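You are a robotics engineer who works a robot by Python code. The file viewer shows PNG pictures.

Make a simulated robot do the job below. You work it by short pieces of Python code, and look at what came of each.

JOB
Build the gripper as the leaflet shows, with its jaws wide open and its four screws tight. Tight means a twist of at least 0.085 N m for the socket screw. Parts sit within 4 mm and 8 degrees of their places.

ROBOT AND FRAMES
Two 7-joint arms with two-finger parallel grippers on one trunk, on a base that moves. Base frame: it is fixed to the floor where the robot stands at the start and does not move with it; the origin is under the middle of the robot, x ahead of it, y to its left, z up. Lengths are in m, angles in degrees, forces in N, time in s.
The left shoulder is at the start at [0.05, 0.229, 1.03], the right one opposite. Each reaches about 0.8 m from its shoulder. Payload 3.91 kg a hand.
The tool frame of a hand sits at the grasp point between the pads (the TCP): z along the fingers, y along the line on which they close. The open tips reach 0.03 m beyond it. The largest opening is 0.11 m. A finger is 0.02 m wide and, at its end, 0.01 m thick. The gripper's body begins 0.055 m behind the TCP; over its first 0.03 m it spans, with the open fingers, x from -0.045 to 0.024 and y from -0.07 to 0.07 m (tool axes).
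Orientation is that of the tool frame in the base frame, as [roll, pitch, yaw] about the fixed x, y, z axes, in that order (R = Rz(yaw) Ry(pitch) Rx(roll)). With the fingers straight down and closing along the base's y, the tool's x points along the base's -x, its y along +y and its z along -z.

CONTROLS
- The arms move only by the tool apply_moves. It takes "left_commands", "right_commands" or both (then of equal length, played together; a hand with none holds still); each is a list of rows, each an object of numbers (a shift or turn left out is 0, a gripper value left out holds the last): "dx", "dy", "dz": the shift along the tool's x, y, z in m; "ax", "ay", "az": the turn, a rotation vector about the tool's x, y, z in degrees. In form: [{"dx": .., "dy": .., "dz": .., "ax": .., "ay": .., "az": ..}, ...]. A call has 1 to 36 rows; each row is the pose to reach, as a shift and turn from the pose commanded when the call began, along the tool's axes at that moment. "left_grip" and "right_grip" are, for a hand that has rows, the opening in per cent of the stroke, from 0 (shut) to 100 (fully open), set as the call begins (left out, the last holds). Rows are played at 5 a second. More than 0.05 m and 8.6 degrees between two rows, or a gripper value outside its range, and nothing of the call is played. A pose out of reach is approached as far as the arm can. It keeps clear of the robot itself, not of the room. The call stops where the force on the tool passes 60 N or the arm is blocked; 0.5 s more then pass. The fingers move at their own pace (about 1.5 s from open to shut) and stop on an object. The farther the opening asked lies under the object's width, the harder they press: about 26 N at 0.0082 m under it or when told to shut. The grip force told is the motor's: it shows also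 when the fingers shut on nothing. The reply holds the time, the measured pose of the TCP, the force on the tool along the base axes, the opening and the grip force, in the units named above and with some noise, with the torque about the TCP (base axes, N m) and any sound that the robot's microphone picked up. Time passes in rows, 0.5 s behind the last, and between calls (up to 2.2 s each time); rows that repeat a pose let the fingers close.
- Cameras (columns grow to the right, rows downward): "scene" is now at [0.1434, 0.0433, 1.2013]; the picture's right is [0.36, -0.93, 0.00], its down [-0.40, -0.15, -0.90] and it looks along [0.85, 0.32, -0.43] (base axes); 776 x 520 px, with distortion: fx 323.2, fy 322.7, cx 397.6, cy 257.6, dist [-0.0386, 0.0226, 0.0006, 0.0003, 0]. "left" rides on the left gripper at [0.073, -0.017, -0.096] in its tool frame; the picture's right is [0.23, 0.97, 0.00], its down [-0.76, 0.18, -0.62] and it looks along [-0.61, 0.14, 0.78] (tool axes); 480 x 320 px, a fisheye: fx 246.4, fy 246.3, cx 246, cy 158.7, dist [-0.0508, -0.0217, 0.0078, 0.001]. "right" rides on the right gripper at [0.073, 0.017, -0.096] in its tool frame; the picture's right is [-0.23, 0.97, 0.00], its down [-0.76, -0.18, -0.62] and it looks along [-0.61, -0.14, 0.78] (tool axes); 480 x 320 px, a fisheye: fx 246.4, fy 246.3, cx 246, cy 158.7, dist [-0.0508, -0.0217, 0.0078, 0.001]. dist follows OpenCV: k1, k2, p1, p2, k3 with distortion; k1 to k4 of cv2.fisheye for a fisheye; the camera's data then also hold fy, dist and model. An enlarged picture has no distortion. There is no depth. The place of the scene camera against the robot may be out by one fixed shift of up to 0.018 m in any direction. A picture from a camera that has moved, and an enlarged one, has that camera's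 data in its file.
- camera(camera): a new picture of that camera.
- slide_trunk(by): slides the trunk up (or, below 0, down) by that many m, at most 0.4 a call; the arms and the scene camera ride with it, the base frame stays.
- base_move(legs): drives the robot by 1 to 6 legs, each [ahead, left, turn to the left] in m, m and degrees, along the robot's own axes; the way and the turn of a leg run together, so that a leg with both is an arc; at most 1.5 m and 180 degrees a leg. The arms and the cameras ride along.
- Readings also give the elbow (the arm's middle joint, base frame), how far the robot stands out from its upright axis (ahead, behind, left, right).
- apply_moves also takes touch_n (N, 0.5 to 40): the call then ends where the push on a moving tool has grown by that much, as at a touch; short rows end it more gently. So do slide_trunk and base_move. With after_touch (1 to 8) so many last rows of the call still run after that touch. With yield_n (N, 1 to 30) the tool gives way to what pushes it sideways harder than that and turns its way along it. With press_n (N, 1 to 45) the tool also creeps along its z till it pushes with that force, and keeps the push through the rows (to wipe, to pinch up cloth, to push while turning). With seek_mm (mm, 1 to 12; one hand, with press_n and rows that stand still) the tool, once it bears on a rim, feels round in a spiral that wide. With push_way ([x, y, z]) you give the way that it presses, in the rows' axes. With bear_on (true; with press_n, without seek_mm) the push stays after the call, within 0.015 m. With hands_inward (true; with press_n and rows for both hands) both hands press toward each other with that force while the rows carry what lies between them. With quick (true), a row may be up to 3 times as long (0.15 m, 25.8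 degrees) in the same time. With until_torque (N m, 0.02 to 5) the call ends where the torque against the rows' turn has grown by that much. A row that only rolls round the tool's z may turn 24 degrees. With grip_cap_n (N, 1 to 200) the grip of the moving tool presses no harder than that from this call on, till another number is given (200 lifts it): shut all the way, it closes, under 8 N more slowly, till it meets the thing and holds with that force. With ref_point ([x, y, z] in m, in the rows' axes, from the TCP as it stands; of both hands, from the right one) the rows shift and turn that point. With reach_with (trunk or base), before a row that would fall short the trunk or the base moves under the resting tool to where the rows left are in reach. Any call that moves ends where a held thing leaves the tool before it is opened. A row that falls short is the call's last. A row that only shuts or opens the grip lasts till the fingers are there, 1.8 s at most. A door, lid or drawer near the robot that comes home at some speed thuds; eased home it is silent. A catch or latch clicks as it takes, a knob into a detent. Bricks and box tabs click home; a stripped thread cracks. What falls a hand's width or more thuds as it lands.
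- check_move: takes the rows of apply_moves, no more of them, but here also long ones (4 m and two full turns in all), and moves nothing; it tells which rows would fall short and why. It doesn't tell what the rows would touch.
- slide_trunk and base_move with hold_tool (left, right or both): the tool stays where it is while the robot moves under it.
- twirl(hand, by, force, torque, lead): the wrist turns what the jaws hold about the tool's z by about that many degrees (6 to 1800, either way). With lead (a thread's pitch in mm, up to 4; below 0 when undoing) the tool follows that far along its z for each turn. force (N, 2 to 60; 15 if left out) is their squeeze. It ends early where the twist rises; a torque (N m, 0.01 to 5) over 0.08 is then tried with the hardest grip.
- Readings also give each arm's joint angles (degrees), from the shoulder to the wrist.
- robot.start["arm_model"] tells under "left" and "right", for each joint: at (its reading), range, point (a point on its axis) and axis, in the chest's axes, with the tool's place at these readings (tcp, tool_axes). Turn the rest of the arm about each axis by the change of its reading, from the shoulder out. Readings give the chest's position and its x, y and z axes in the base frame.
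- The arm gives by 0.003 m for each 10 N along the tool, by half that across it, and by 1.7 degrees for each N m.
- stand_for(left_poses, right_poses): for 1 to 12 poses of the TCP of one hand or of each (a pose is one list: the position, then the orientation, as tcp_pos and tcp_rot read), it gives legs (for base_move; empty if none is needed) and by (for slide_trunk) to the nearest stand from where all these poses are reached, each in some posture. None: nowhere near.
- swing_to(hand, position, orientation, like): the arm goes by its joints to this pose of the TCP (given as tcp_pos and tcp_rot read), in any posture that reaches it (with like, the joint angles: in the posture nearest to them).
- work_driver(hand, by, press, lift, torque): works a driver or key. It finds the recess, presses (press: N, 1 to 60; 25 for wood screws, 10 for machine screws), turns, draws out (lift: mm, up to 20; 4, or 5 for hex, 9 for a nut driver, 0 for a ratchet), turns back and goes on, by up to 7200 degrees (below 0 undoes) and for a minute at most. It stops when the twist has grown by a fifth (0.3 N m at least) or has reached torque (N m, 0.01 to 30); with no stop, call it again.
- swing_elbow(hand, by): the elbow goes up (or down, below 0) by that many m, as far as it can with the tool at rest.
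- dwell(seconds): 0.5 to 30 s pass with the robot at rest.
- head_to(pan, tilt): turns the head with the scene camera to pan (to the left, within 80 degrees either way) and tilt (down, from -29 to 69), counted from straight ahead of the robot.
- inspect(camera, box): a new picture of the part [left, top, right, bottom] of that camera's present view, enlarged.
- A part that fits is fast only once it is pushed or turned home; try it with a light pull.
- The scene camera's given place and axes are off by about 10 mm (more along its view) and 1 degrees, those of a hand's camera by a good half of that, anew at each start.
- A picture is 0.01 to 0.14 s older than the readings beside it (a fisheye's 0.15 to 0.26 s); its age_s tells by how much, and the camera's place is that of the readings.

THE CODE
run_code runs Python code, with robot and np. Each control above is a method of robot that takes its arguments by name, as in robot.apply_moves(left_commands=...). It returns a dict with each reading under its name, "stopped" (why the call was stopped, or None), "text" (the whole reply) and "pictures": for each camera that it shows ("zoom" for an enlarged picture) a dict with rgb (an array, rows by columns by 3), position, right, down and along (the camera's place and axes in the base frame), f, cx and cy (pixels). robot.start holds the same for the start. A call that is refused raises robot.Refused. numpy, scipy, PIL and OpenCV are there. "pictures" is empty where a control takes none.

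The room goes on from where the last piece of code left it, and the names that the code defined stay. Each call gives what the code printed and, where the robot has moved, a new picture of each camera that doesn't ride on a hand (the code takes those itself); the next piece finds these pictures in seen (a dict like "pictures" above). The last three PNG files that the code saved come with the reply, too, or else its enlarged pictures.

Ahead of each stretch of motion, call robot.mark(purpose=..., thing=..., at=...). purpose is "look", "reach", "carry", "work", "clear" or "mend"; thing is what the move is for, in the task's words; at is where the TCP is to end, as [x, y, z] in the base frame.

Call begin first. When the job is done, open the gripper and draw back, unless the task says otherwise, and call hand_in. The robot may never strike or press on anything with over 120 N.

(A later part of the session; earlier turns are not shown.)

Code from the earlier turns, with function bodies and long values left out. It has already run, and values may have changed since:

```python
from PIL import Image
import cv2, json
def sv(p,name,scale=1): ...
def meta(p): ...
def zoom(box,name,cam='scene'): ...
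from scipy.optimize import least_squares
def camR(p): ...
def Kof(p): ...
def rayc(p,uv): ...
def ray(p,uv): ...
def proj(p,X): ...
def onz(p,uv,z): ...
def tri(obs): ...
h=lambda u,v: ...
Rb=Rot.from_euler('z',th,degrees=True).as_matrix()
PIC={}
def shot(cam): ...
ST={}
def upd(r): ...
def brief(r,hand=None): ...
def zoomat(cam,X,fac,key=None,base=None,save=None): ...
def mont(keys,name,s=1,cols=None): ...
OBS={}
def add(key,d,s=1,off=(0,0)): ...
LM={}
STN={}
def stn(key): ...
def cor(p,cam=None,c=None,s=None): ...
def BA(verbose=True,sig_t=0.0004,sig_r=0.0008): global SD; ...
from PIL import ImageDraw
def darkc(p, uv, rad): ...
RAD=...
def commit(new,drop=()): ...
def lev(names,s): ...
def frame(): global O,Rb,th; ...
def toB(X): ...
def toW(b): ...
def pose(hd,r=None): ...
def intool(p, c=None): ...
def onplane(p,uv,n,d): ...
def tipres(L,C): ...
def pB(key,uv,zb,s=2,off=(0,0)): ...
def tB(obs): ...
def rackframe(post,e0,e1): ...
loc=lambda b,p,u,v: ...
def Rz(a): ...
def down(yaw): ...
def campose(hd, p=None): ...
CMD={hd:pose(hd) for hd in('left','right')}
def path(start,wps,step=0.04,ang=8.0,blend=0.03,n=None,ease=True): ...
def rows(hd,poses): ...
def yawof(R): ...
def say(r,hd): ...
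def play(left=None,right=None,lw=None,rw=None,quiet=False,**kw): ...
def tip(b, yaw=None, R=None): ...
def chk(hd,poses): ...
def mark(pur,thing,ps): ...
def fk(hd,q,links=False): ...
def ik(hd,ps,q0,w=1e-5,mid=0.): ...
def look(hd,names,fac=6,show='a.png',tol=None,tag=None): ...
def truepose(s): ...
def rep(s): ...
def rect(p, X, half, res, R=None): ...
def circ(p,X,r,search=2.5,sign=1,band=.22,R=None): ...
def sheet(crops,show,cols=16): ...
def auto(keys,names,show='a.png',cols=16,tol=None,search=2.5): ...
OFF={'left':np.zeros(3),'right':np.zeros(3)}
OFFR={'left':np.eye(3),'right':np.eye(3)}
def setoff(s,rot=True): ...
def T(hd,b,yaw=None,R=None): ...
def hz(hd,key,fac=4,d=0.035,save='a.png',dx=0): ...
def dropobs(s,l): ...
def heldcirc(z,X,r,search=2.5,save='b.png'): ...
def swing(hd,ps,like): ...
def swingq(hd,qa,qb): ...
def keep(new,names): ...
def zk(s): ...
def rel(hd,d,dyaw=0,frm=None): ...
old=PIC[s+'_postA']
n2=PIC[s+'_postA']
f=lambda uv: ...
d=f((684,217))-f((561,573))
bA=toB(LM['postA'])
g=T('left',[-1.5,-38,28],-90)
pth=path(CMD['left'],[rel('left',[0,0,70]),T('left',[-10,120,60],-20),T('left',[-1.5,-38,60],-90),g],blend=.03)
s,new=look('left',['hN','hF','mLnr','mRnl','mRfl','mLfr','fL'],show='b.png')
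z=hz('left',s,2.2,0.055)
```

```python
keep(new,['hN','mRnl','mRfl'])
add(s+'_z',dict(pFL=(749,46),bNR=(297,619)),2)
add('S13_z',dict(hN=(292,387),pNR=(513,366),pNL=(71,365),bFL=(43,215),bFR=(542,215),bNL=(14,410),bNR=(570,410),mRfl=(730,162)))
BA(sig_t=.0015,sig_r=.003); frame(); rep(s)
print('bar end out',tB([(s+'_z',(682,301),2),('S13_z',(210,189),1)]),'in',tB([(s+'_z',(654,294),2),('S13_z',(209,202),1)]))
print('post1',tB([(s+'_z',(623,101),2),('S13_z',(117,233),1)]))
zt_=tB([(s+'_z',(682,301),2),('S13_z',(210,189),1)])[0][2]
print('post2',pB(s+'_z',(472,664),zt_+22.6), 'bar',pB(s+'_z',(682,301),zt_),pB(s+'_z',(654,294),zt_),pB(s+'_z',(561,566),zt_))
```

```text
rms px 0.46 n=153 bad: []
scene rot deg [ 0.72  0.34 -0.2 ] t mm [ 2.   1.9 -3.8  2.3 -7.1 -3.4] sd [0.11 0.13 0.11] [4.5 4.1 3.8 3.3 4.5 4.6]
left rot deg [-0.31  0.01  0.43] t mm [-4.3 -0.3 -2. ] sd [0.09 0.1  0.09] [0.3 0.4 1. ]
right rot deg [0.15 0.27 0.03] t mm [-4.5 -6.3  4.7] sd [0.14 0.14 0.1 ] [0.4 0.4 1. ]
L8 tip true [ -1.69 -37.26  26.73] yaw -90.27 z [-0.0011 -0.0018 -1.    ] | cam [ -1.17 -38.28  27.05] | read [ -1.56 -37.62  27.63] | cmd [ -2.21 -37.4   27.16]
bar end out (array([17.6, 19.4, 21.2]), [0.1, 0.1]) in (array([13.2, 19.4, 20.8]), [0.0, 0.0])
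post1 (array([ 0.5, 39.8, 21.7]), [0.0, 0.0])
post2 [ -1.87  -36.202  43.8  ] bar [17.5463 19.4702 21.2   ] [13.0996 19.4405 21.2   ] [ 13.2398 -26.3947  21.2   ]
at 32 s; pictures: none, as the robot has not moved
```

```python
r=play(left=[rel('left',[.4,-1.5,-6]),rel('left',[.6,-2,-12]),rel('left',[.6,-2,-17]),rel('left',[.8,-2.3,-20]),rel('left',[1.0,-2.6,-21]),rel('left',[1.0,-2.6,-21])],touch_n=4)
def fixview(hd,names=('hN','hF','mRnl','mRfl','fL','fR'),show='b.png',search=4,qmax=.075):
    # PnP of a new view on known landmarks
    s,_=look(hd,list(names),show=None); new=auto(zk(s),list(names),show=show,search=search); return s,new
def pnp(s,obs,sig_t=.002,sig_r=.002,pr=True):
    def f(x):
        e=[(proj(cor(PIC[k],s=x),LM[l])-uv)/.8 for (k,l),uv in obs.items()]
        return np.concatenate(e+[x[:3]/sig_r,x[3:]/sig_t])
    so=least_squares(f,np.zeros(6),x_scale=1e-3,loss='soft_l1',f_scale=2); STN[s]=so.x
    if pr: print('pnp',s,{l:round(float(np.linalg.norm(proj(cor(k),LM[l])-uv)),1) for (k,l),uv in obs.items()},np.degrees(so.x[:3]).round(2),(so.x[3:]*1000).round(1))
def top(key,c,half,res,save,zb=None,grid=5,gain=1.4):
    # top view in the body frame, with mm ticks; up is +x, left is +y
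    p=cor(key) if isinstance(key,str) else key
    im,G=rect(p,toW(c),half,res); I=Image.fromarray(im).point(lambda v:min(255,int(v*gain))); d=ImageDraw.Draw(I); n=(im.shape[0]-1)//2
    for a in range(int(np.ceil((c[0]-half)/grid))*grid,int(c[0]+half)+1,grid):
        y=n-(a-c[0])/res; d.line([0,y,8,y],fill=(255,255,0)); d.text((10,y-5),str(a),fill=(255,255,0))
        for b in range(int(np.ceil((c[1]-half)/grid))*grid,int(c[1]+half)+1,grid):
            x=n-(b-c[1])/res; d.ellipse([x-.8,y-.8,x+.8,y+.8],fill=(255,0,0))
    for b in range(int(np.ceil((c[1]-half)/grid))*grid,int(c[1]+half)+1,grid):
        x=n-(b-c[1])/res; d.line([x,0,x,8],fill=(255,255,0)); d.text((x-6,10),str(b),fill=(255,255,0))
    if save: I.save(save)
    return I
s,new=fixview('left',['hN','hF','mRnl','mRfl']); pnp(s,new); rep(s)
zoomat('left',toW([0,-3,0]),3.2,s+'_z',PIC[s+'_full']); top(s+'_z',[0,0,-0.4],32,.06,'a.png')
sv(zoomat('scene',toW([0,-10,10]),6,'S14_z'),'c.png')
```

```text
t=33.7 left tip=[ -0.3 -38.9   6.1] yaw=-90.1 z=[-0.002 -0.002 -1.   ] F=[-0.3  0.2 -1.4] T=[-0.006 -0.019  0.02 ] w=15.9 g=25.9 q=[ 94   4 -84  74  92 -97 -19] stop=None
    ["left joints allow a turn about the tool's z of: [150.0, -190.0]"]
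pnp L9 {'hN': 0.4, 'hF': 0.4, 'mRnl': 0.4, 'mRfl': 0.3} [-0.02  0.08 -0.07] [ 0.6  0.5 -0.9]
L9 tip true [ -0.5  -40.15   5.31] yaw -90.19 z [-0.0007 -0.0023 -1.    ] | cam [ -0.94 -40.39   6.21] | read [ -0.34 -38.94   6.13] | cmd [ -1.21 -40.     6.16]
at 34 s; pictures: scene, b.png, a.png, c.png
```

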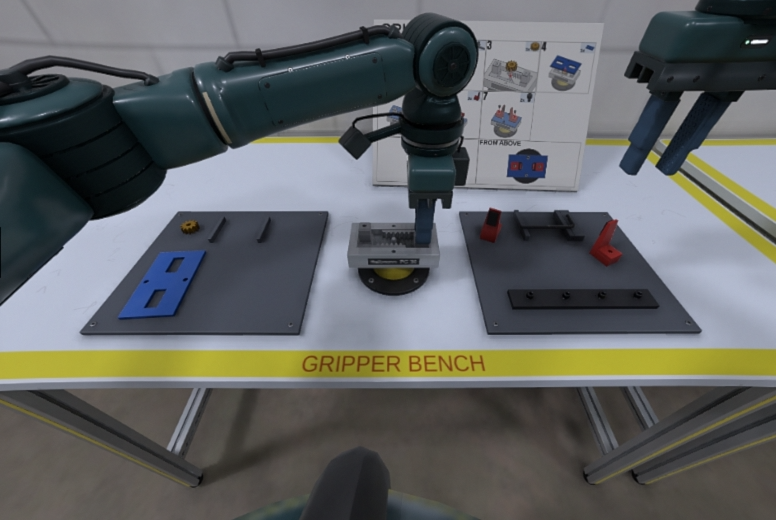

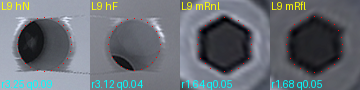

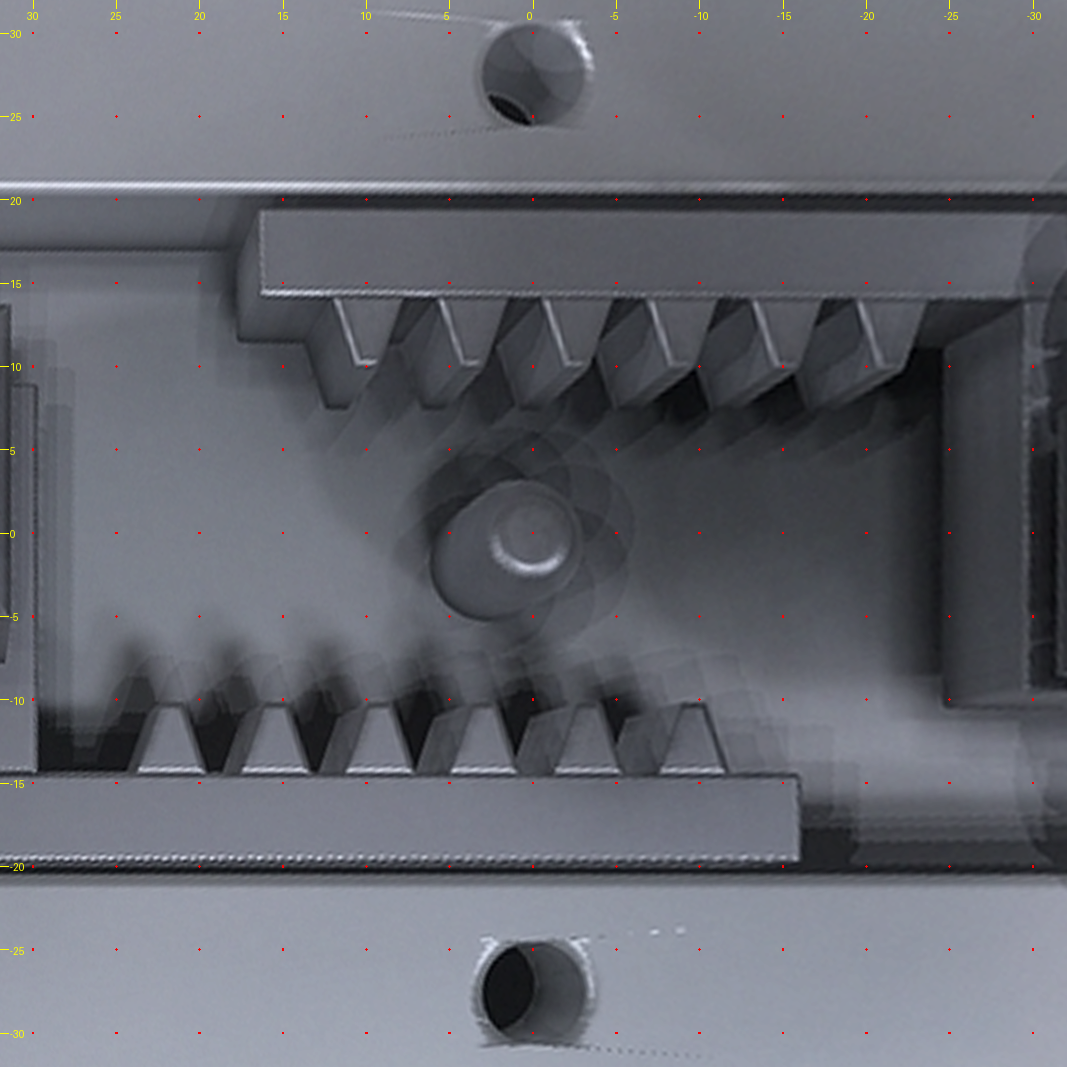

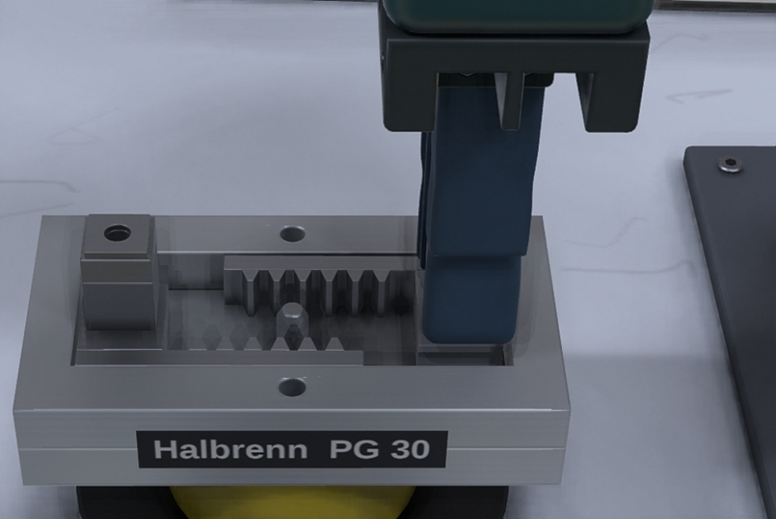

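```python
g=rel('left',[.8,-.7,-.3]); r=play(left=[g,g])
mark('clear','second rack',rel('left',[0,0,35]))
r=play(left=[g],lw=42,quiet=True)
OFF['left']=Rb@np.array([.5,0,.3])/1000
bP=toB(LM['pinion']); yP=-0.5
mark('reach','pinion',tip([bP[0],bP[1],-48],yP))
g=T('left',[bP[0],bP[1],-28],yP)
r=play(left=path(CMD['left'],[rel('left',[0,0,45]),T('left',[10,90,52],-60),T('left',[bP[0],bP[1]-10,20],yP),g],blend=.025)+[g])
s,new=fixview('left',['pinion','mLfl','mLfr','mLnl','mLnr']); pnp(s,new); rep(s)
top(s+'_pinion',toB(LM['pinion']),17,.04,'a.png')
sv(zoomat('scene',toW([0,0,5]),6,'S15_z'),'c.png')
```

```text
t=34.2 left tip=[ -0.4 -38.9   6.1] yaw=-90.1 z=[-0.002 -0.002 -1.   ] F=[ 0.2  0.7 -1.3] T=[0.022 0.003 0.02 ] w=15.9 g=25.6 q=[ 94   4 -84  74  92 -97 -19] stop=None
    ["left joints allow a turn about the tool's z of: [150.0, -190.0]"]
t=38.6 left tip=[ 85.4 347.  -28.3] yaw=-0.7 z=[-0.002 -0.002 -1.   ] F=[-0.   0.3  0.6] T=[-0.028 -0.022 -0.01 ] w=41.8 g=0.1 q=[ 88  47 -83  70  87 -94  23] stop=None
    ["left joints allow a turn about the tool's z of: [190.0, -150.0]"]
pnp L10 {'pinion': 3.6, 'mLfl': 6.5, 'mLfr': 1.5} [1.1  0.02 0.62] [-0.7 -4.9  2.7]
L10 tip true [ 81.71 346.13 -24.89] yaw -0.06 z [ 0.0057  0.0183 -0.9998] | cam [ 83.43 347.39 -28.46] | read [ 85.41 347.03 -28.27] | cmd [ 83.95 348.17 -28.3 ]
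at 39 s; pictures: scene, b.png, a.png, c.png
```

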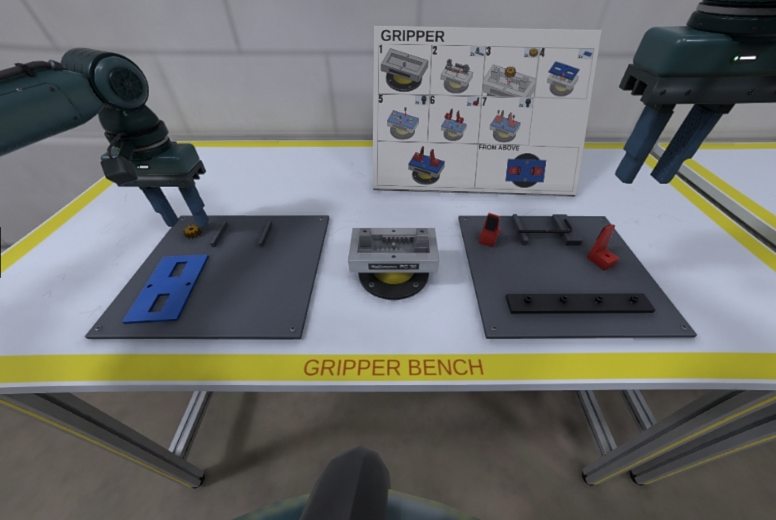

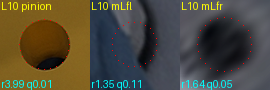

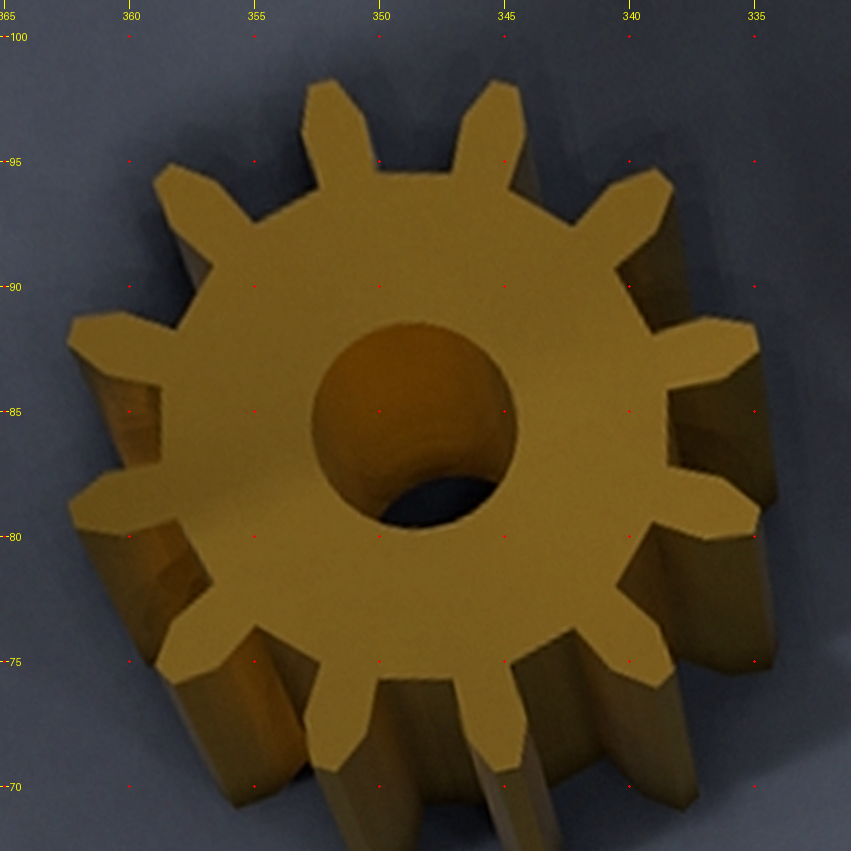

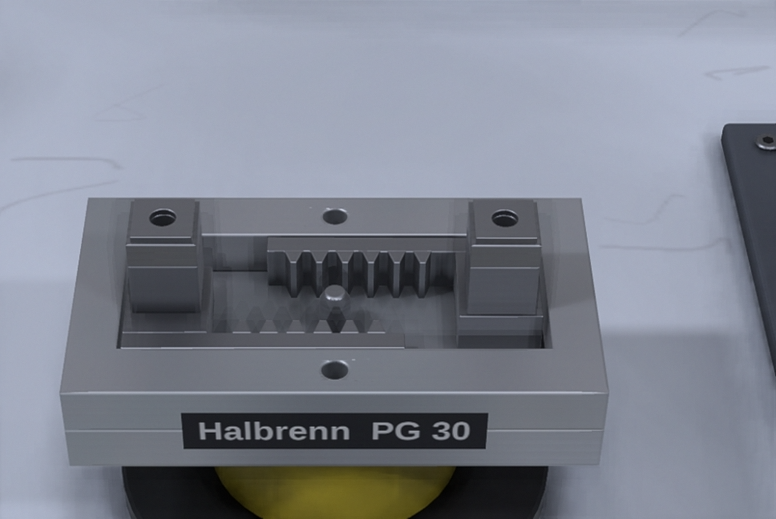

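```python
new={k:v for k,v in new.items() if k[1]!='mLfl'}
pnp(s,new,sig_t=.001,sig_r=.0015); rep(s)
for l in ['pinion']: print(l,toB(LM[l]))
sP=s
add('S15_z',dict(pNR=(553,348),pNL=(117,348),bFL=(88,198),bFR=(582,198),bNL=(60,393),bNR=(608,393)))
ob={k:v for k,v in OBS.items() if k[0]=='S15_z'}; ob.update(auto(['S15_z'],['hN','hF'],show=None)); pnp('S15',ob,sig_t=.001,sig_r=.001)
for y in (40,-40):
    Xc,rr,q,I=circ(cor('S15_z'),toW([0,y,21.8]),3.0); print('post',toB(Xc).round(2),rr,q)
top('S15_z',[0,0,-0.4],32,.07,'a.png')
zoomat('left',LM['pinion'],2.2,s+'_z',PIC[s+'_full'],'b.png')
```

```text
pnp L10 {'pinion': 0.1, 'mLfr': 0.4} [0.01 0.   0.02] [ 1.  -0.3 -1.1]
L10 tip true [ 84.27 346.8  -29.51] yaw -0.66 z [ 0.0002  0.     -1.    ] | cam [ 83.43 347.39 -28.46] | read [ 85.41 347.03 -28.27] | cmd [ 83.95 348.17 -28.3 ]
pinion [ 84.4501 348.1682 -42.3376]
pnp S15 {'pNR': 1.0, 'pNL': 0.2, 'bFL': 0.5, 'bFR': 0.5, 'bNL': 0.1, 'bNR': 0.8, 'hN': 0.3, 'hF': 0.3} [ 0.01 -0.01 -0.01] [ 0.4 -0.1  0. ]
post [ 0.44 39.68 21.8 ] 2.9591087538304475 0.05549798780233949
post [  0.29 -39.16  21.8 ] 2.966248579174178 0.06582888877015967
at 39 s; pictures: a.png, b.png
```

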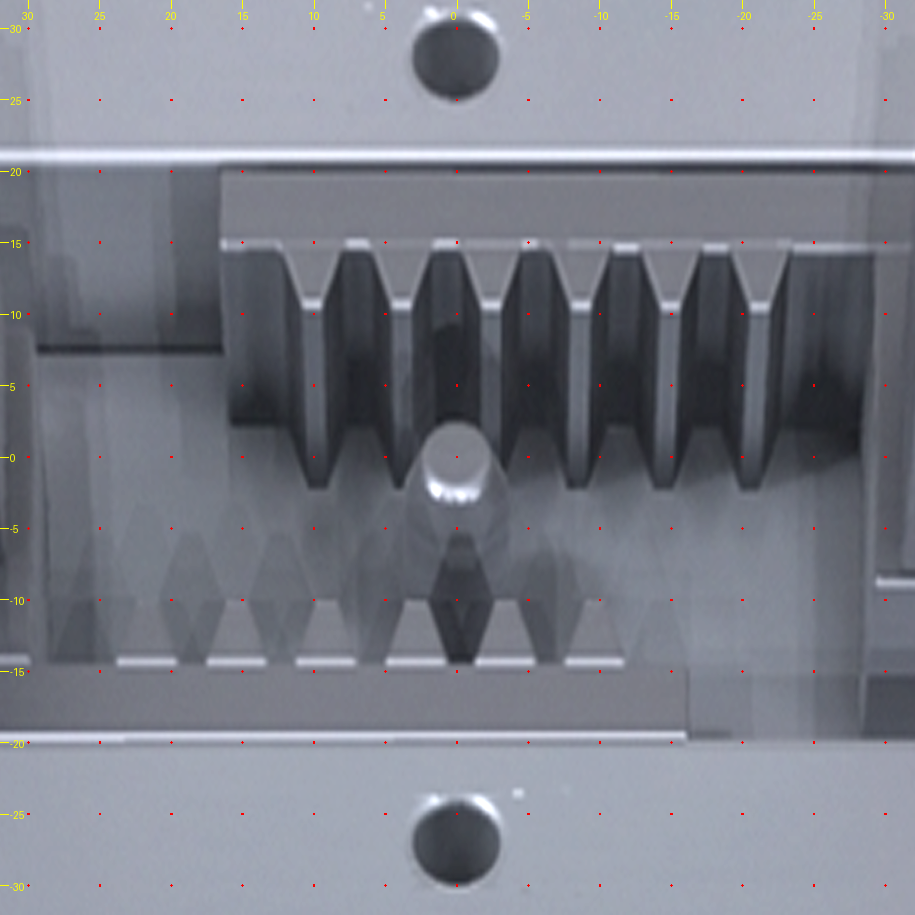

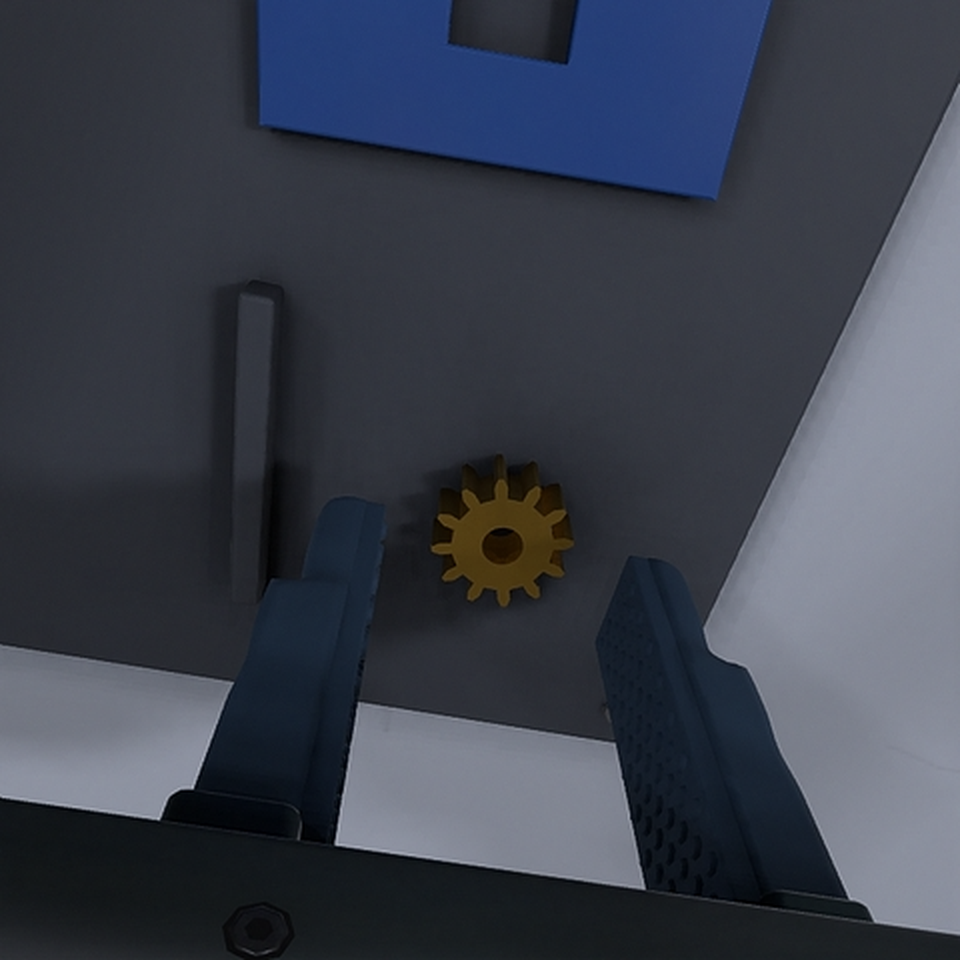

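```python
setoff(sP,rot=False); OFF['left']=Rb@np.array([.3,-.9,-.8])/1000
bP=toB(LM['pinion']); g=T('left',[bP[0],bP[1],-47.8],-0.2)
r=play(left=path(CMD['left'],[g],step=.015)+[g])
r=play(left=[g],lw=0)
z=hz('left','G6',5,0.03)
OFF['left']=Rb@np.array([.5,0,-.4])/1000
mark('carry','pinion',tip([0,0,1],-72.7))
g=T('left',[0,0,11],-72.7)
pth=path(CMD['left'],[rel('left',[0,0,50]),T('left',[20,120,55],-45),T('left',[0,0,52],-72.7),g],blend=.03); chk('left',pth)
r=play(left=pth+[g])
s,new=fixview('left',['hN','hF','mRnl','mRfl']); pnp(s,new); rep(s)
z=hz('left',s,4,0.035,'c.png')
sv(zoomat('scene',toW([0,0,5]),6,'S16_z'),'d.png')
```

```text
t=39.4 left tip=[ 85.5 349.  -47.5] yaw=-0.3 z=[-0. -0. -1.] F=[-0.9  0.7 -0.7] T=[-0.013 -0.006 -0.01 ] w=41.8 g=0.0 q=[ 86  47 -84  70  86 -92  23] stop=None
    ["left joints allow a turn about the tool's z of: [190.0, -150.0]"]
t=40.2 left tip=[ 85.6 348.8 -47.5] yaw=-0.3 z=[-0. -0. -1.] F=[-0.3  0.5  0.2] T=[ 0.054 -0.028  0.04 ] w=25.6 g=25.9 q=[ 86  47 -84  70  86 -92  23] stop=None
    ["left joints allow a turn about the tool's z of: [190.0, -150.0]"]
check: every row is in reach
t=43.6 left tip=[ 0.  -0.  10.9] yaw=-72.5 z=[ 0.001  0.002 -1.   ] F=[ 0.1 -0.1 -0.4] T=[-0.016  0.016 -0.03 ] w=25.6 g=26.6 q=[ 92  10 -82  80  91 -98  -2] stop=None
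    ["left joints allow a turn about the tool's z of: [170.0, -170.0]"]
pnp L11 {'hN': 2.5, 'hF': 33.6, 'mRnl': 0.6, 'mRfl': 6.2} [-0.19  0.25  0.01] [ 1.1  0.6 -0.5]
L11 tip true [ 1.23  0.06 10.4 ] yaw -72.52 z [-0.0043 -0.0007 -1.    ] | cam [ 0.67  0.09 11.  ] | read [ 0.01 -0.05 10.93] | cmd [-0.5  0.  11.4]
at 44 s; pictures: scene, b.png, c.png, d.png
```

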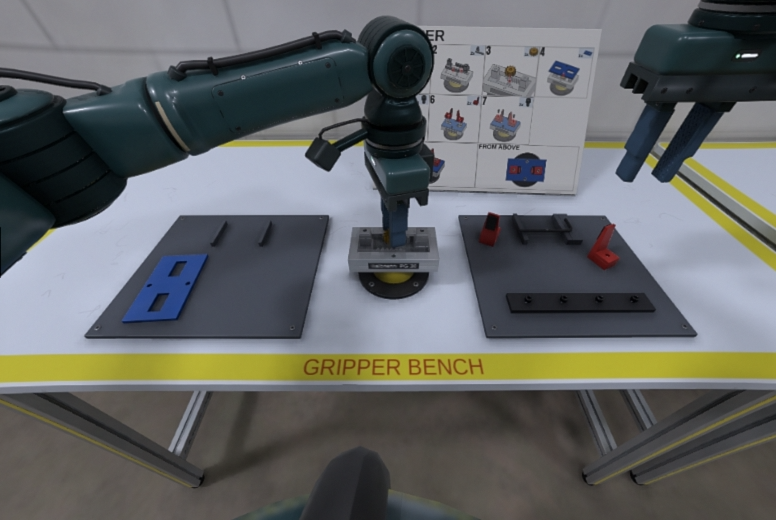

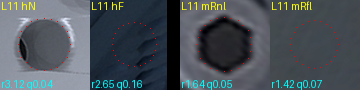

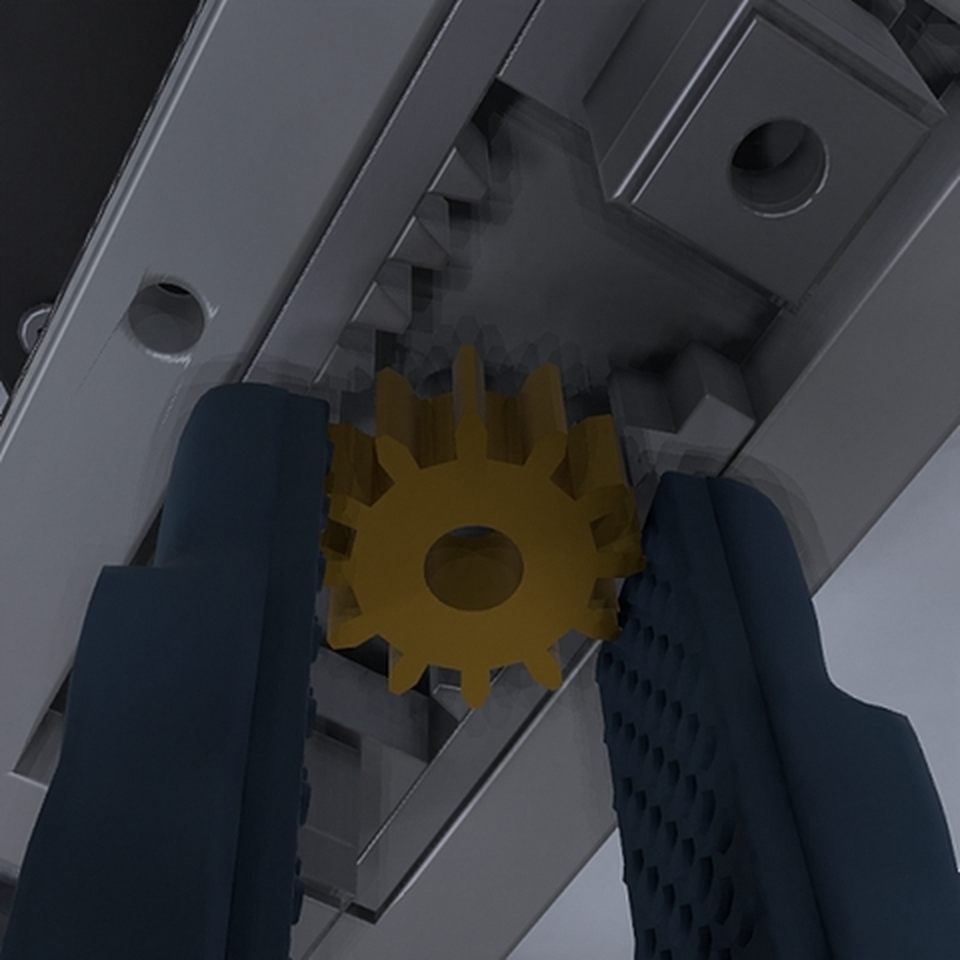

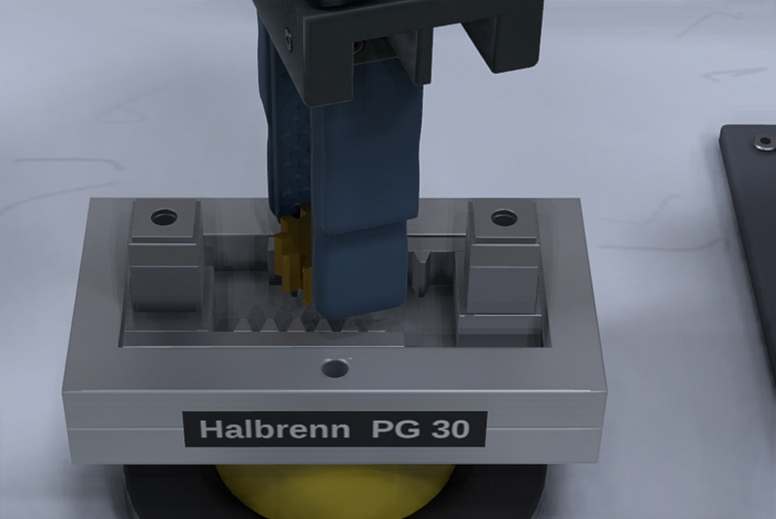

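```python
def auto(keys,names,show='a.png',cols=16,tol=None,search=2.5):
    crops=[]; new={}
    for l in names:
        best={}
        for k in keys:
            p=cor(k); X=LM[l]; c=(X-p['position'])@camR(p)
            if c[2]<0.02: continue
            uv=proj(p,X); H,Wd=p['rgb'].shape[:2]; mg=min(uv[0],uv[1],Wd-uv[0],H-uv[1])+(1000 if k.endswith('_'+l) else 0)
            if mg%1000>12+RAD[l]*p['f']/c[2] and mg>0 and (stn(k) not in best or mg>best[stn(k)][0]): best[stn(k)]=(mg,k,p)
        for s,(mg,k,p) in best.items():
            Xc,r_,q,I=circ(p,LM[l],RAD[l]*1000,search)
            ok=(q<0.066 and 1.57<r_<1.72) if RAD[l]==.0015 else (q<0.085 and abs(r_-RAD[l]*1000)<.25)
            if ok: new[(k,l)]=proj(p,Xc)
            d=ImageDraw.Draw(I); d.text((1,0),s+' '+l+('' if ok else ' NO'),fill=(255,255,0)); d.text((1,78),'r%.2f q%.2f'%(r_,q),fill=(0,255,255)); crops.append(I)
    sheet(crops,show,cols); return new
LM['p1']=toW([0.45,39.72,21.8]); RAD['p1']=.003
new=auto(zk(s),['hN','mRnl','p1'],show='b.png',search=3)
new[(s+'_z','pFR')]=(np.array([371,921])+.5)/2-.5; new[(s+'_z','pNR')]=(np.array([11,773])+.5)/2-.5
pnp(s,new,sig_t=.0015,sig_r=.0015); rep(s)
p,R=truepose(s); zt_=toB(p+.03*R[:,2])[2]
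for dz in (5.0,5.5,6.5):
    Xc,rr,q,I=circ(cor(s+'_z'),toW([0,0,zt_+dz]),4.0); print(dz,toB(Xc).round(2),rr,q)
top(s+'_z',[0,0,zt_+5.5],18,.04,'a.png',gain=2)
```

```text
pnp L11 {'hN': 1.2, 'mRnl': 0.2, 'p1': 0.3, 'pFR': 1.3, 'pNR': 1.9} [ 0.03 -0.    0.03] [0.3 0.3 0.9]
L11 tip true [ 1.17  0.38 11.83] yaw -72.50 z [ 0.0011  0.0014 -1.    ] | cam [ 0.67  0.09 11.  ] | read [ 0.01 -0.05 10.93] | cmd [-0.5  0.  11.4]
5.0 [ 0.95  0.83 16.83] 3.964787179984981 0.028361884299258407
5.5 [ 0.79  1.1  17.33] 3.942533542964517 0.03603320995197777
6.5 [ 0.44  1.6  18.33] 3.914523847785543 0.029296381268241304
at 44 s; pictures: b.png, a.png
```

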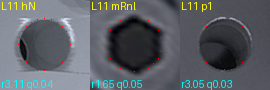

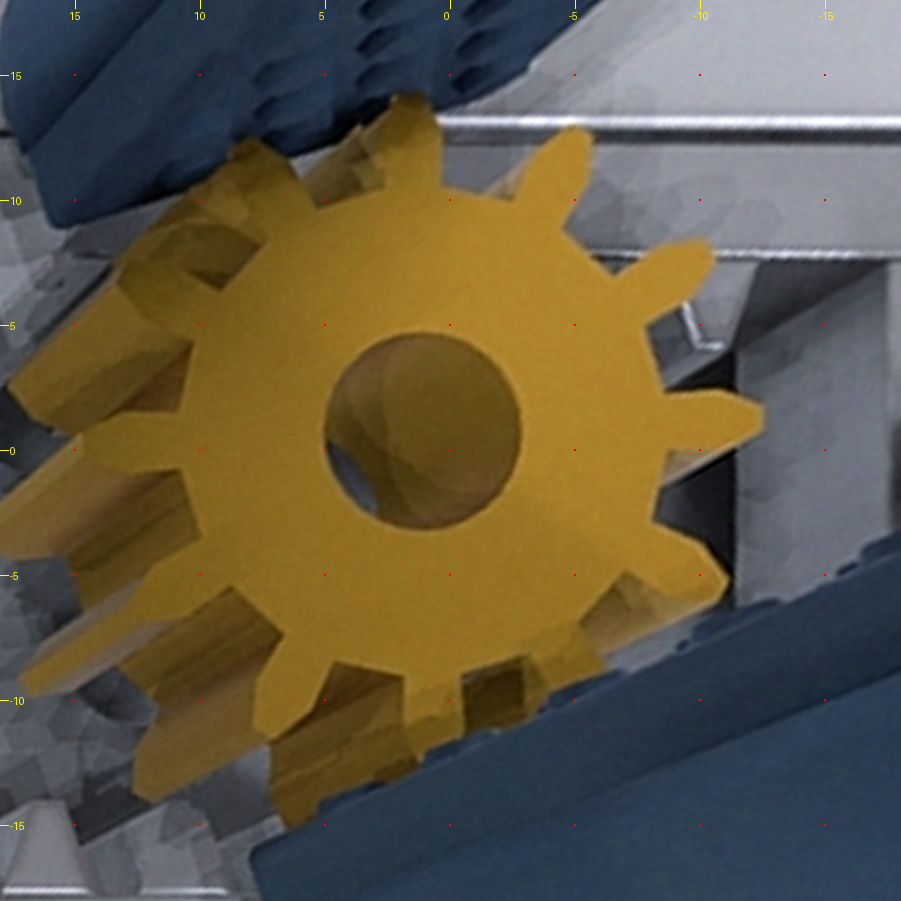

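```python
ob=auto(['S16_z'],['hN','p1'],show=None)
for l,uv in dict(pNR=(551,347),pNL=(119,347),bFL=(90,198),bFR=(581,198),bNL=(62,391),bNR=(607,391)).items(): ob[('S16_z',l)]=np.array(uv,float)
pnp('S16',ob,sig_t=.001,sig_r=.001); print(tB([('S16_z',(275,231),1),(s+'_z',tuple(proj(cor(s+'_z'),toW([.3,14.7,zt_+5.5]))),1)]))
c0=CMD['left']
r=play(left=[rel('left',[-1.2,-.3,d]) for d in(-2,-4,-5.5,-7,-8.5,-10,-10.8)],touch_n=3)
s,new=fixview('left',['hN','p1','mRnl']); pnp(s,new,sig_t=.0015,sig_r=.001); rep(s)
z=hz('left',s,4,0.035,'c.png')
```

```text
pnp S16 {'hN': 0.3, 'p1': 0.2, 'pNR': 0.0, 'pNL': 0.5, 'bFL': 0.6, 'bFR': 0.7, 'bNL': 0.4, 'bNR': 0.3} [ 0.01 -0.01 -0.  ] [ 0.4 -0.1  0.1]
(array([ 0.5, 14.3, 17.3]), [0.4, 0.4])
t=45.1 left tip=[0.  0.1 7.2] yaw=-72.5 z=[ 0.001  0.004 -1.   ] F=[-0.3 -0.1  1. ] T=[ 0.006 -0.044  0.04 ] w=25.6 g=25.6 q=[ 91  11 -82  81  90 -98  -2] stop=stopped in row 5 (left hand): the force on the tool changed by as much as was asked; the commanded pose now lies on the row's line, as far along as the tool got
    ["left joints allow a turn about the tool's z of: [170.0, -170.0]", "stopped in row 5 (left hand): the force on the tool changed by as much as was asked; the commanded pose now lies on the row's line, as far along as the tool got"]
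pnp L12 {'hN': 0.4, 'p1': 0.2, 'mRnl': 0.2} [ 0.01 -0.   -0.  ] [-0.6  0.1  0.6]
L12 tip true [-0.52  0.48  6.42] yaw -72.47 z [-0.0006  0.0024 -1.    ] | cam [-0.03  0.17  5.86] | read [0.02 0.1  7.23] | cmd [0.02 0.1  7.23]
at 45 s; pictures: scene, b.png, c.png
```

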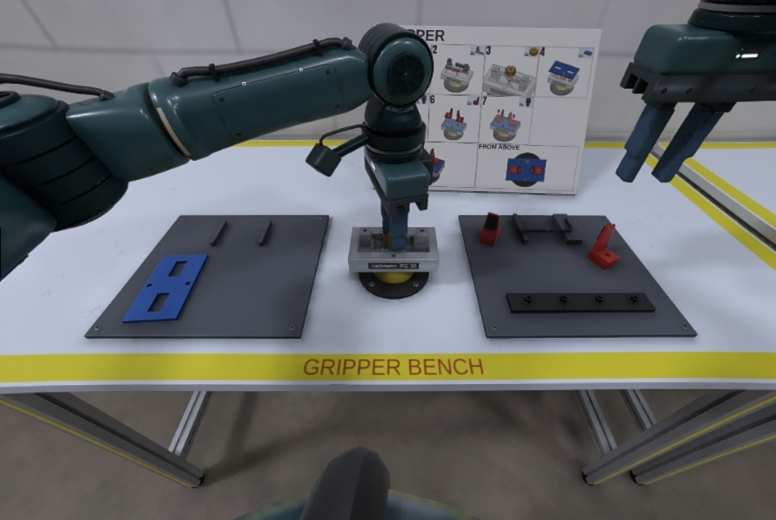

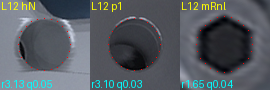

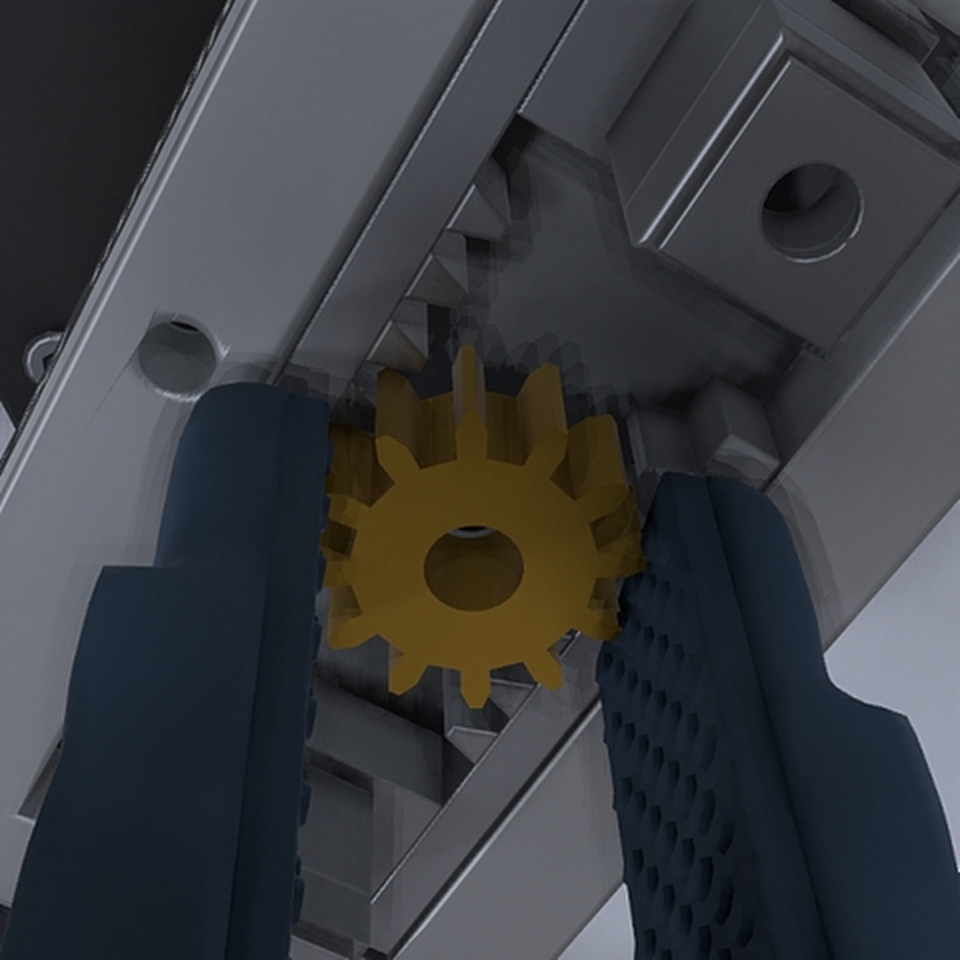

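```python
r=play(left=[rel('left',[.65,-.25,d]) for d in(1.2,.3,-1,-2.2,-3.4,-4.6,-5.5)],touch_n=4)
s,new=fixview('left',['hN','p1','mRnl']); pnp(s,new,sig_t=.0015,sig_r=.001); rep(s)
z=hz('left',s,4,0.035,'c.png')
```

```text
t=46.8 left tip=[-0.2 -0.2  7.2] yaw=-72.5 z=[ 0.001  0.004 -1.   ] F=[-0.2 -0.  -0.5] T=[ 0.003 -0.022  0.02 ] w=25.6 g=26.1 q=[ 91  10 -82  81  90 -98  -2] stop=stopped in row 6 (left hand): the force on the tool changed by as much as was asked; the commanded pose now lies on the row's line, as far along as the tool got
    ["left joints allow a turn about the tool's z of: [170.0, -170.0]", "stopped in row 6 (left hand): the force on the tool changed by as much as was asked; the commanded pose now lies on the row's line, as far along as the tool got"]
pnp L13 {'hN': 0.3, 'p1': 0.2, 'mRnl': 0.3} [ 0.01 -0.   -0.  ] [-0.5  0.1  0.6]
L13 tip true [-0.55  0.17  6.4 ] yaw -72.49 z [-0.0005  0.0025 -1.    ] | cam [-0.13 -0.12  5.86] | read [-0.17 -0.16  7.23] | cmd [-0.17 -0.16  7.23]
at 47 s; pictures: scene, b.png, c.png
```

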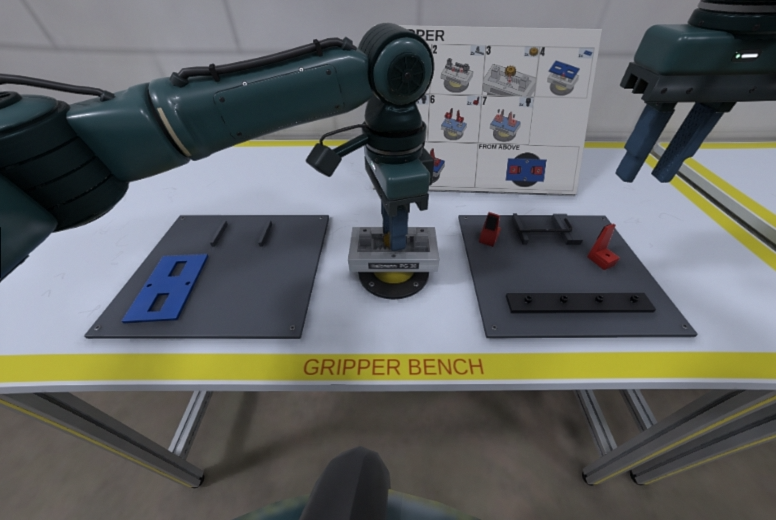

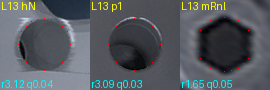

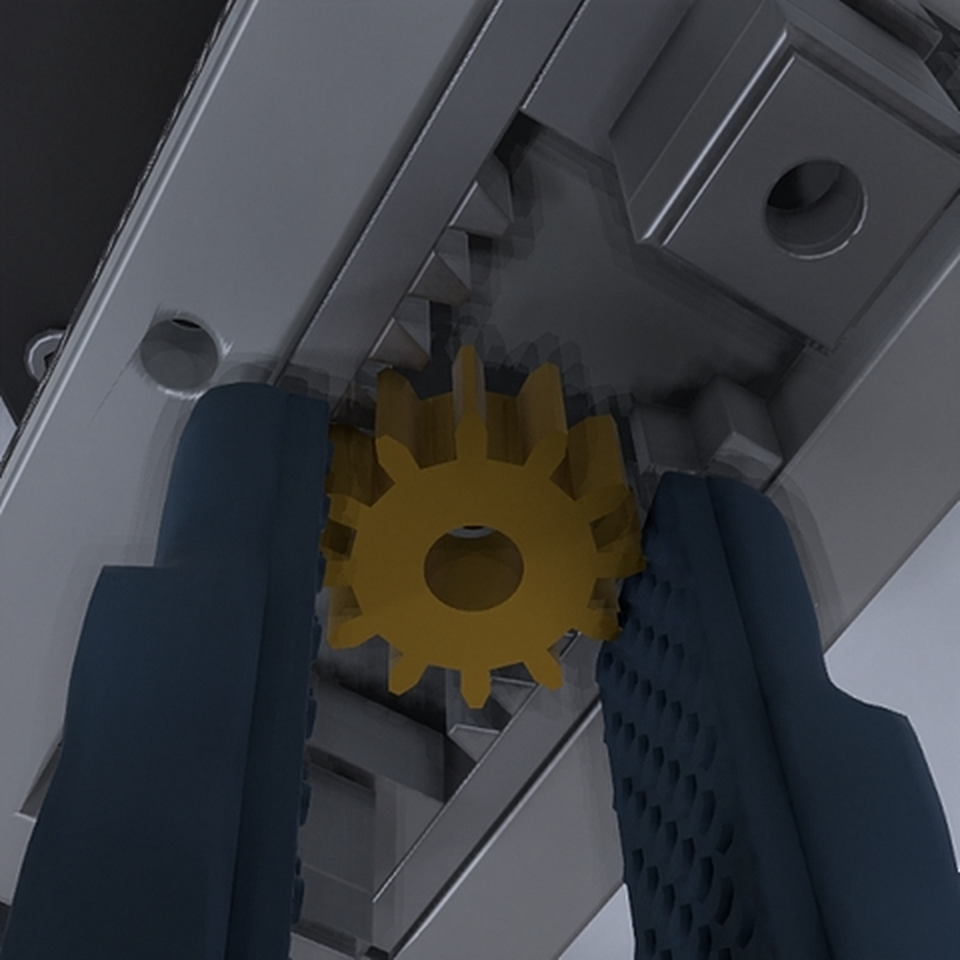

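```python
z=zoomat('left',toW([0,3,2]),6,s+'_zz',PIC[s+'_full'])
I1=top(s+'_zz',[0,2,-0.45],20,.05,None,gain=2.2); I2=top(s+'_zz',[0,2,11.2],20,.05,None,gain=2.2)
M=Image.new('RGB',(I1.width*2,I1.height)); M.paste(I1,(0,0)); M.paste(I2,(I1.width,0)); M.save('a.png')
Xc,rr,q,I=circ(cor(s+'_zz'),toW([0,0,11.2]),4.0); print(toB(Xc),rr,q)
z=zoomat('scene',toW([0,0,5]),12,'S17_z',save='c.png')
print(ST['left_joint angles'])
```

```text
[-0.6222  0.4881 11.2   ] 3.959349127594378 0.03778974675126961
[91.3, 10.5, -82.4, 80.7, 90.1, -98.1, -1.9]
at 47 s; pictures: a.png, c.png
```

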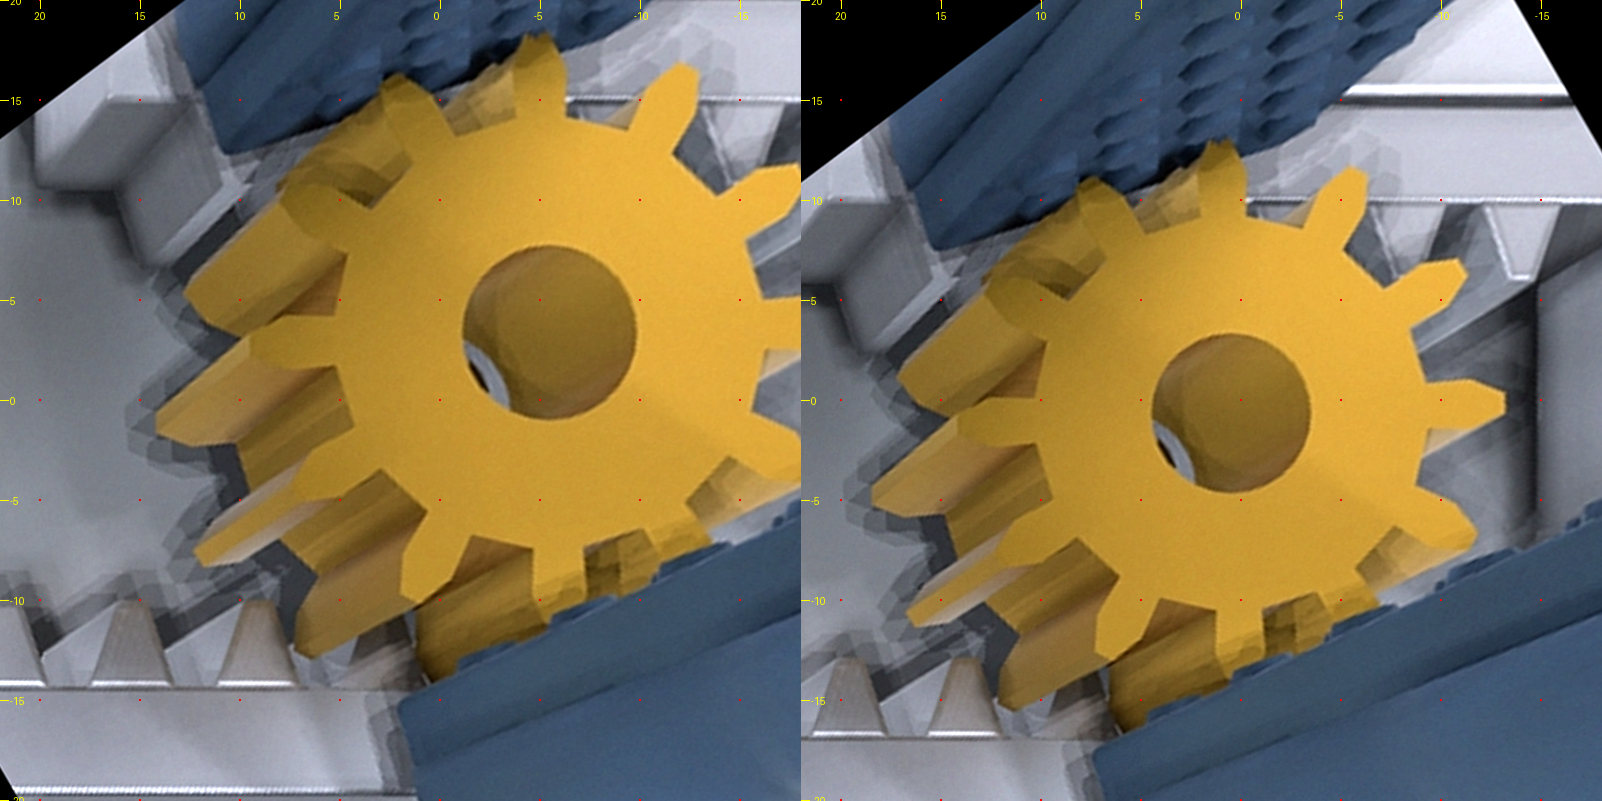

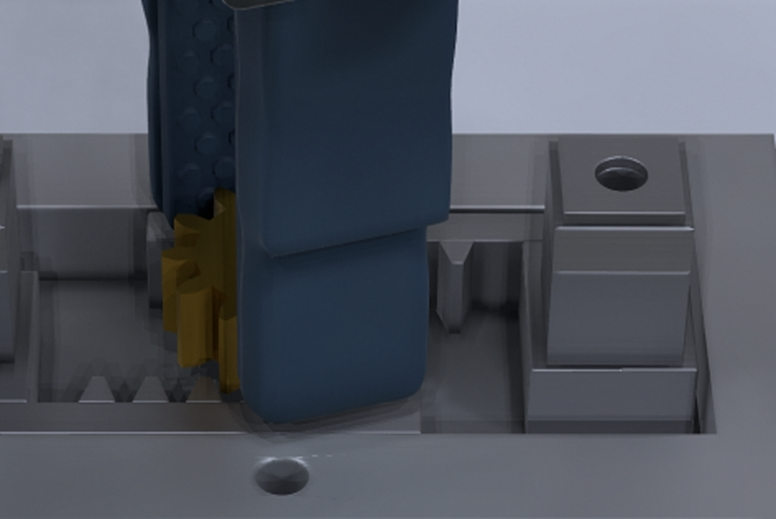

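```python
g=rel('left',[1.0,-.15,1.0]); r=play(left=[rel('left',[0.6,-.1,2.0]),g,g])
s,new=fixview('left',['hN','p1','mRnl'],show=None); pnp(s,new,sig_t=.0015,sig_r=.001); rep(s); print(ST['left_joint angles'],ST['chest position'])
```

```text
t=47.5 left tip=[ 0.9 -1.4  7.9] yaw=-72.5 z=[-0.001  0.003 -1.   ] F=[ 0.4 -0.1  0.2] T=[ 0.035  0.01  -0.01 ] w=25.6 g=25.8 q=[ 91  10 -82  80  90 -98  -2] stop=None
    ["left joints allow a turn about the tool's z of: [170.0, -170.0]"]
pnp L14 {'hN': 0.6, 'p1': 0.3, 'mRnl': 0.5} [ 0.02 -0.01  0.01] [0.5 0.9 0.3]
L14 tip true [0.18 0.19 7.16] yaw -72.50 z [-0.0017  0.0021 -1.    ] | cam [-0.65 -0.51  6.83] | read [ 0.86 -1.37  7.93] | cmd [ 0.83 -0.31  8.23]
[91.4, 10.4, -82.3, 80.4, 90.1, -98.2, -2.1] [0.216, 0.1544, 1.036]
at 48 s; pictures: scene, 289_zoom.png, 290_zoom.png, 291_zoom.png
```

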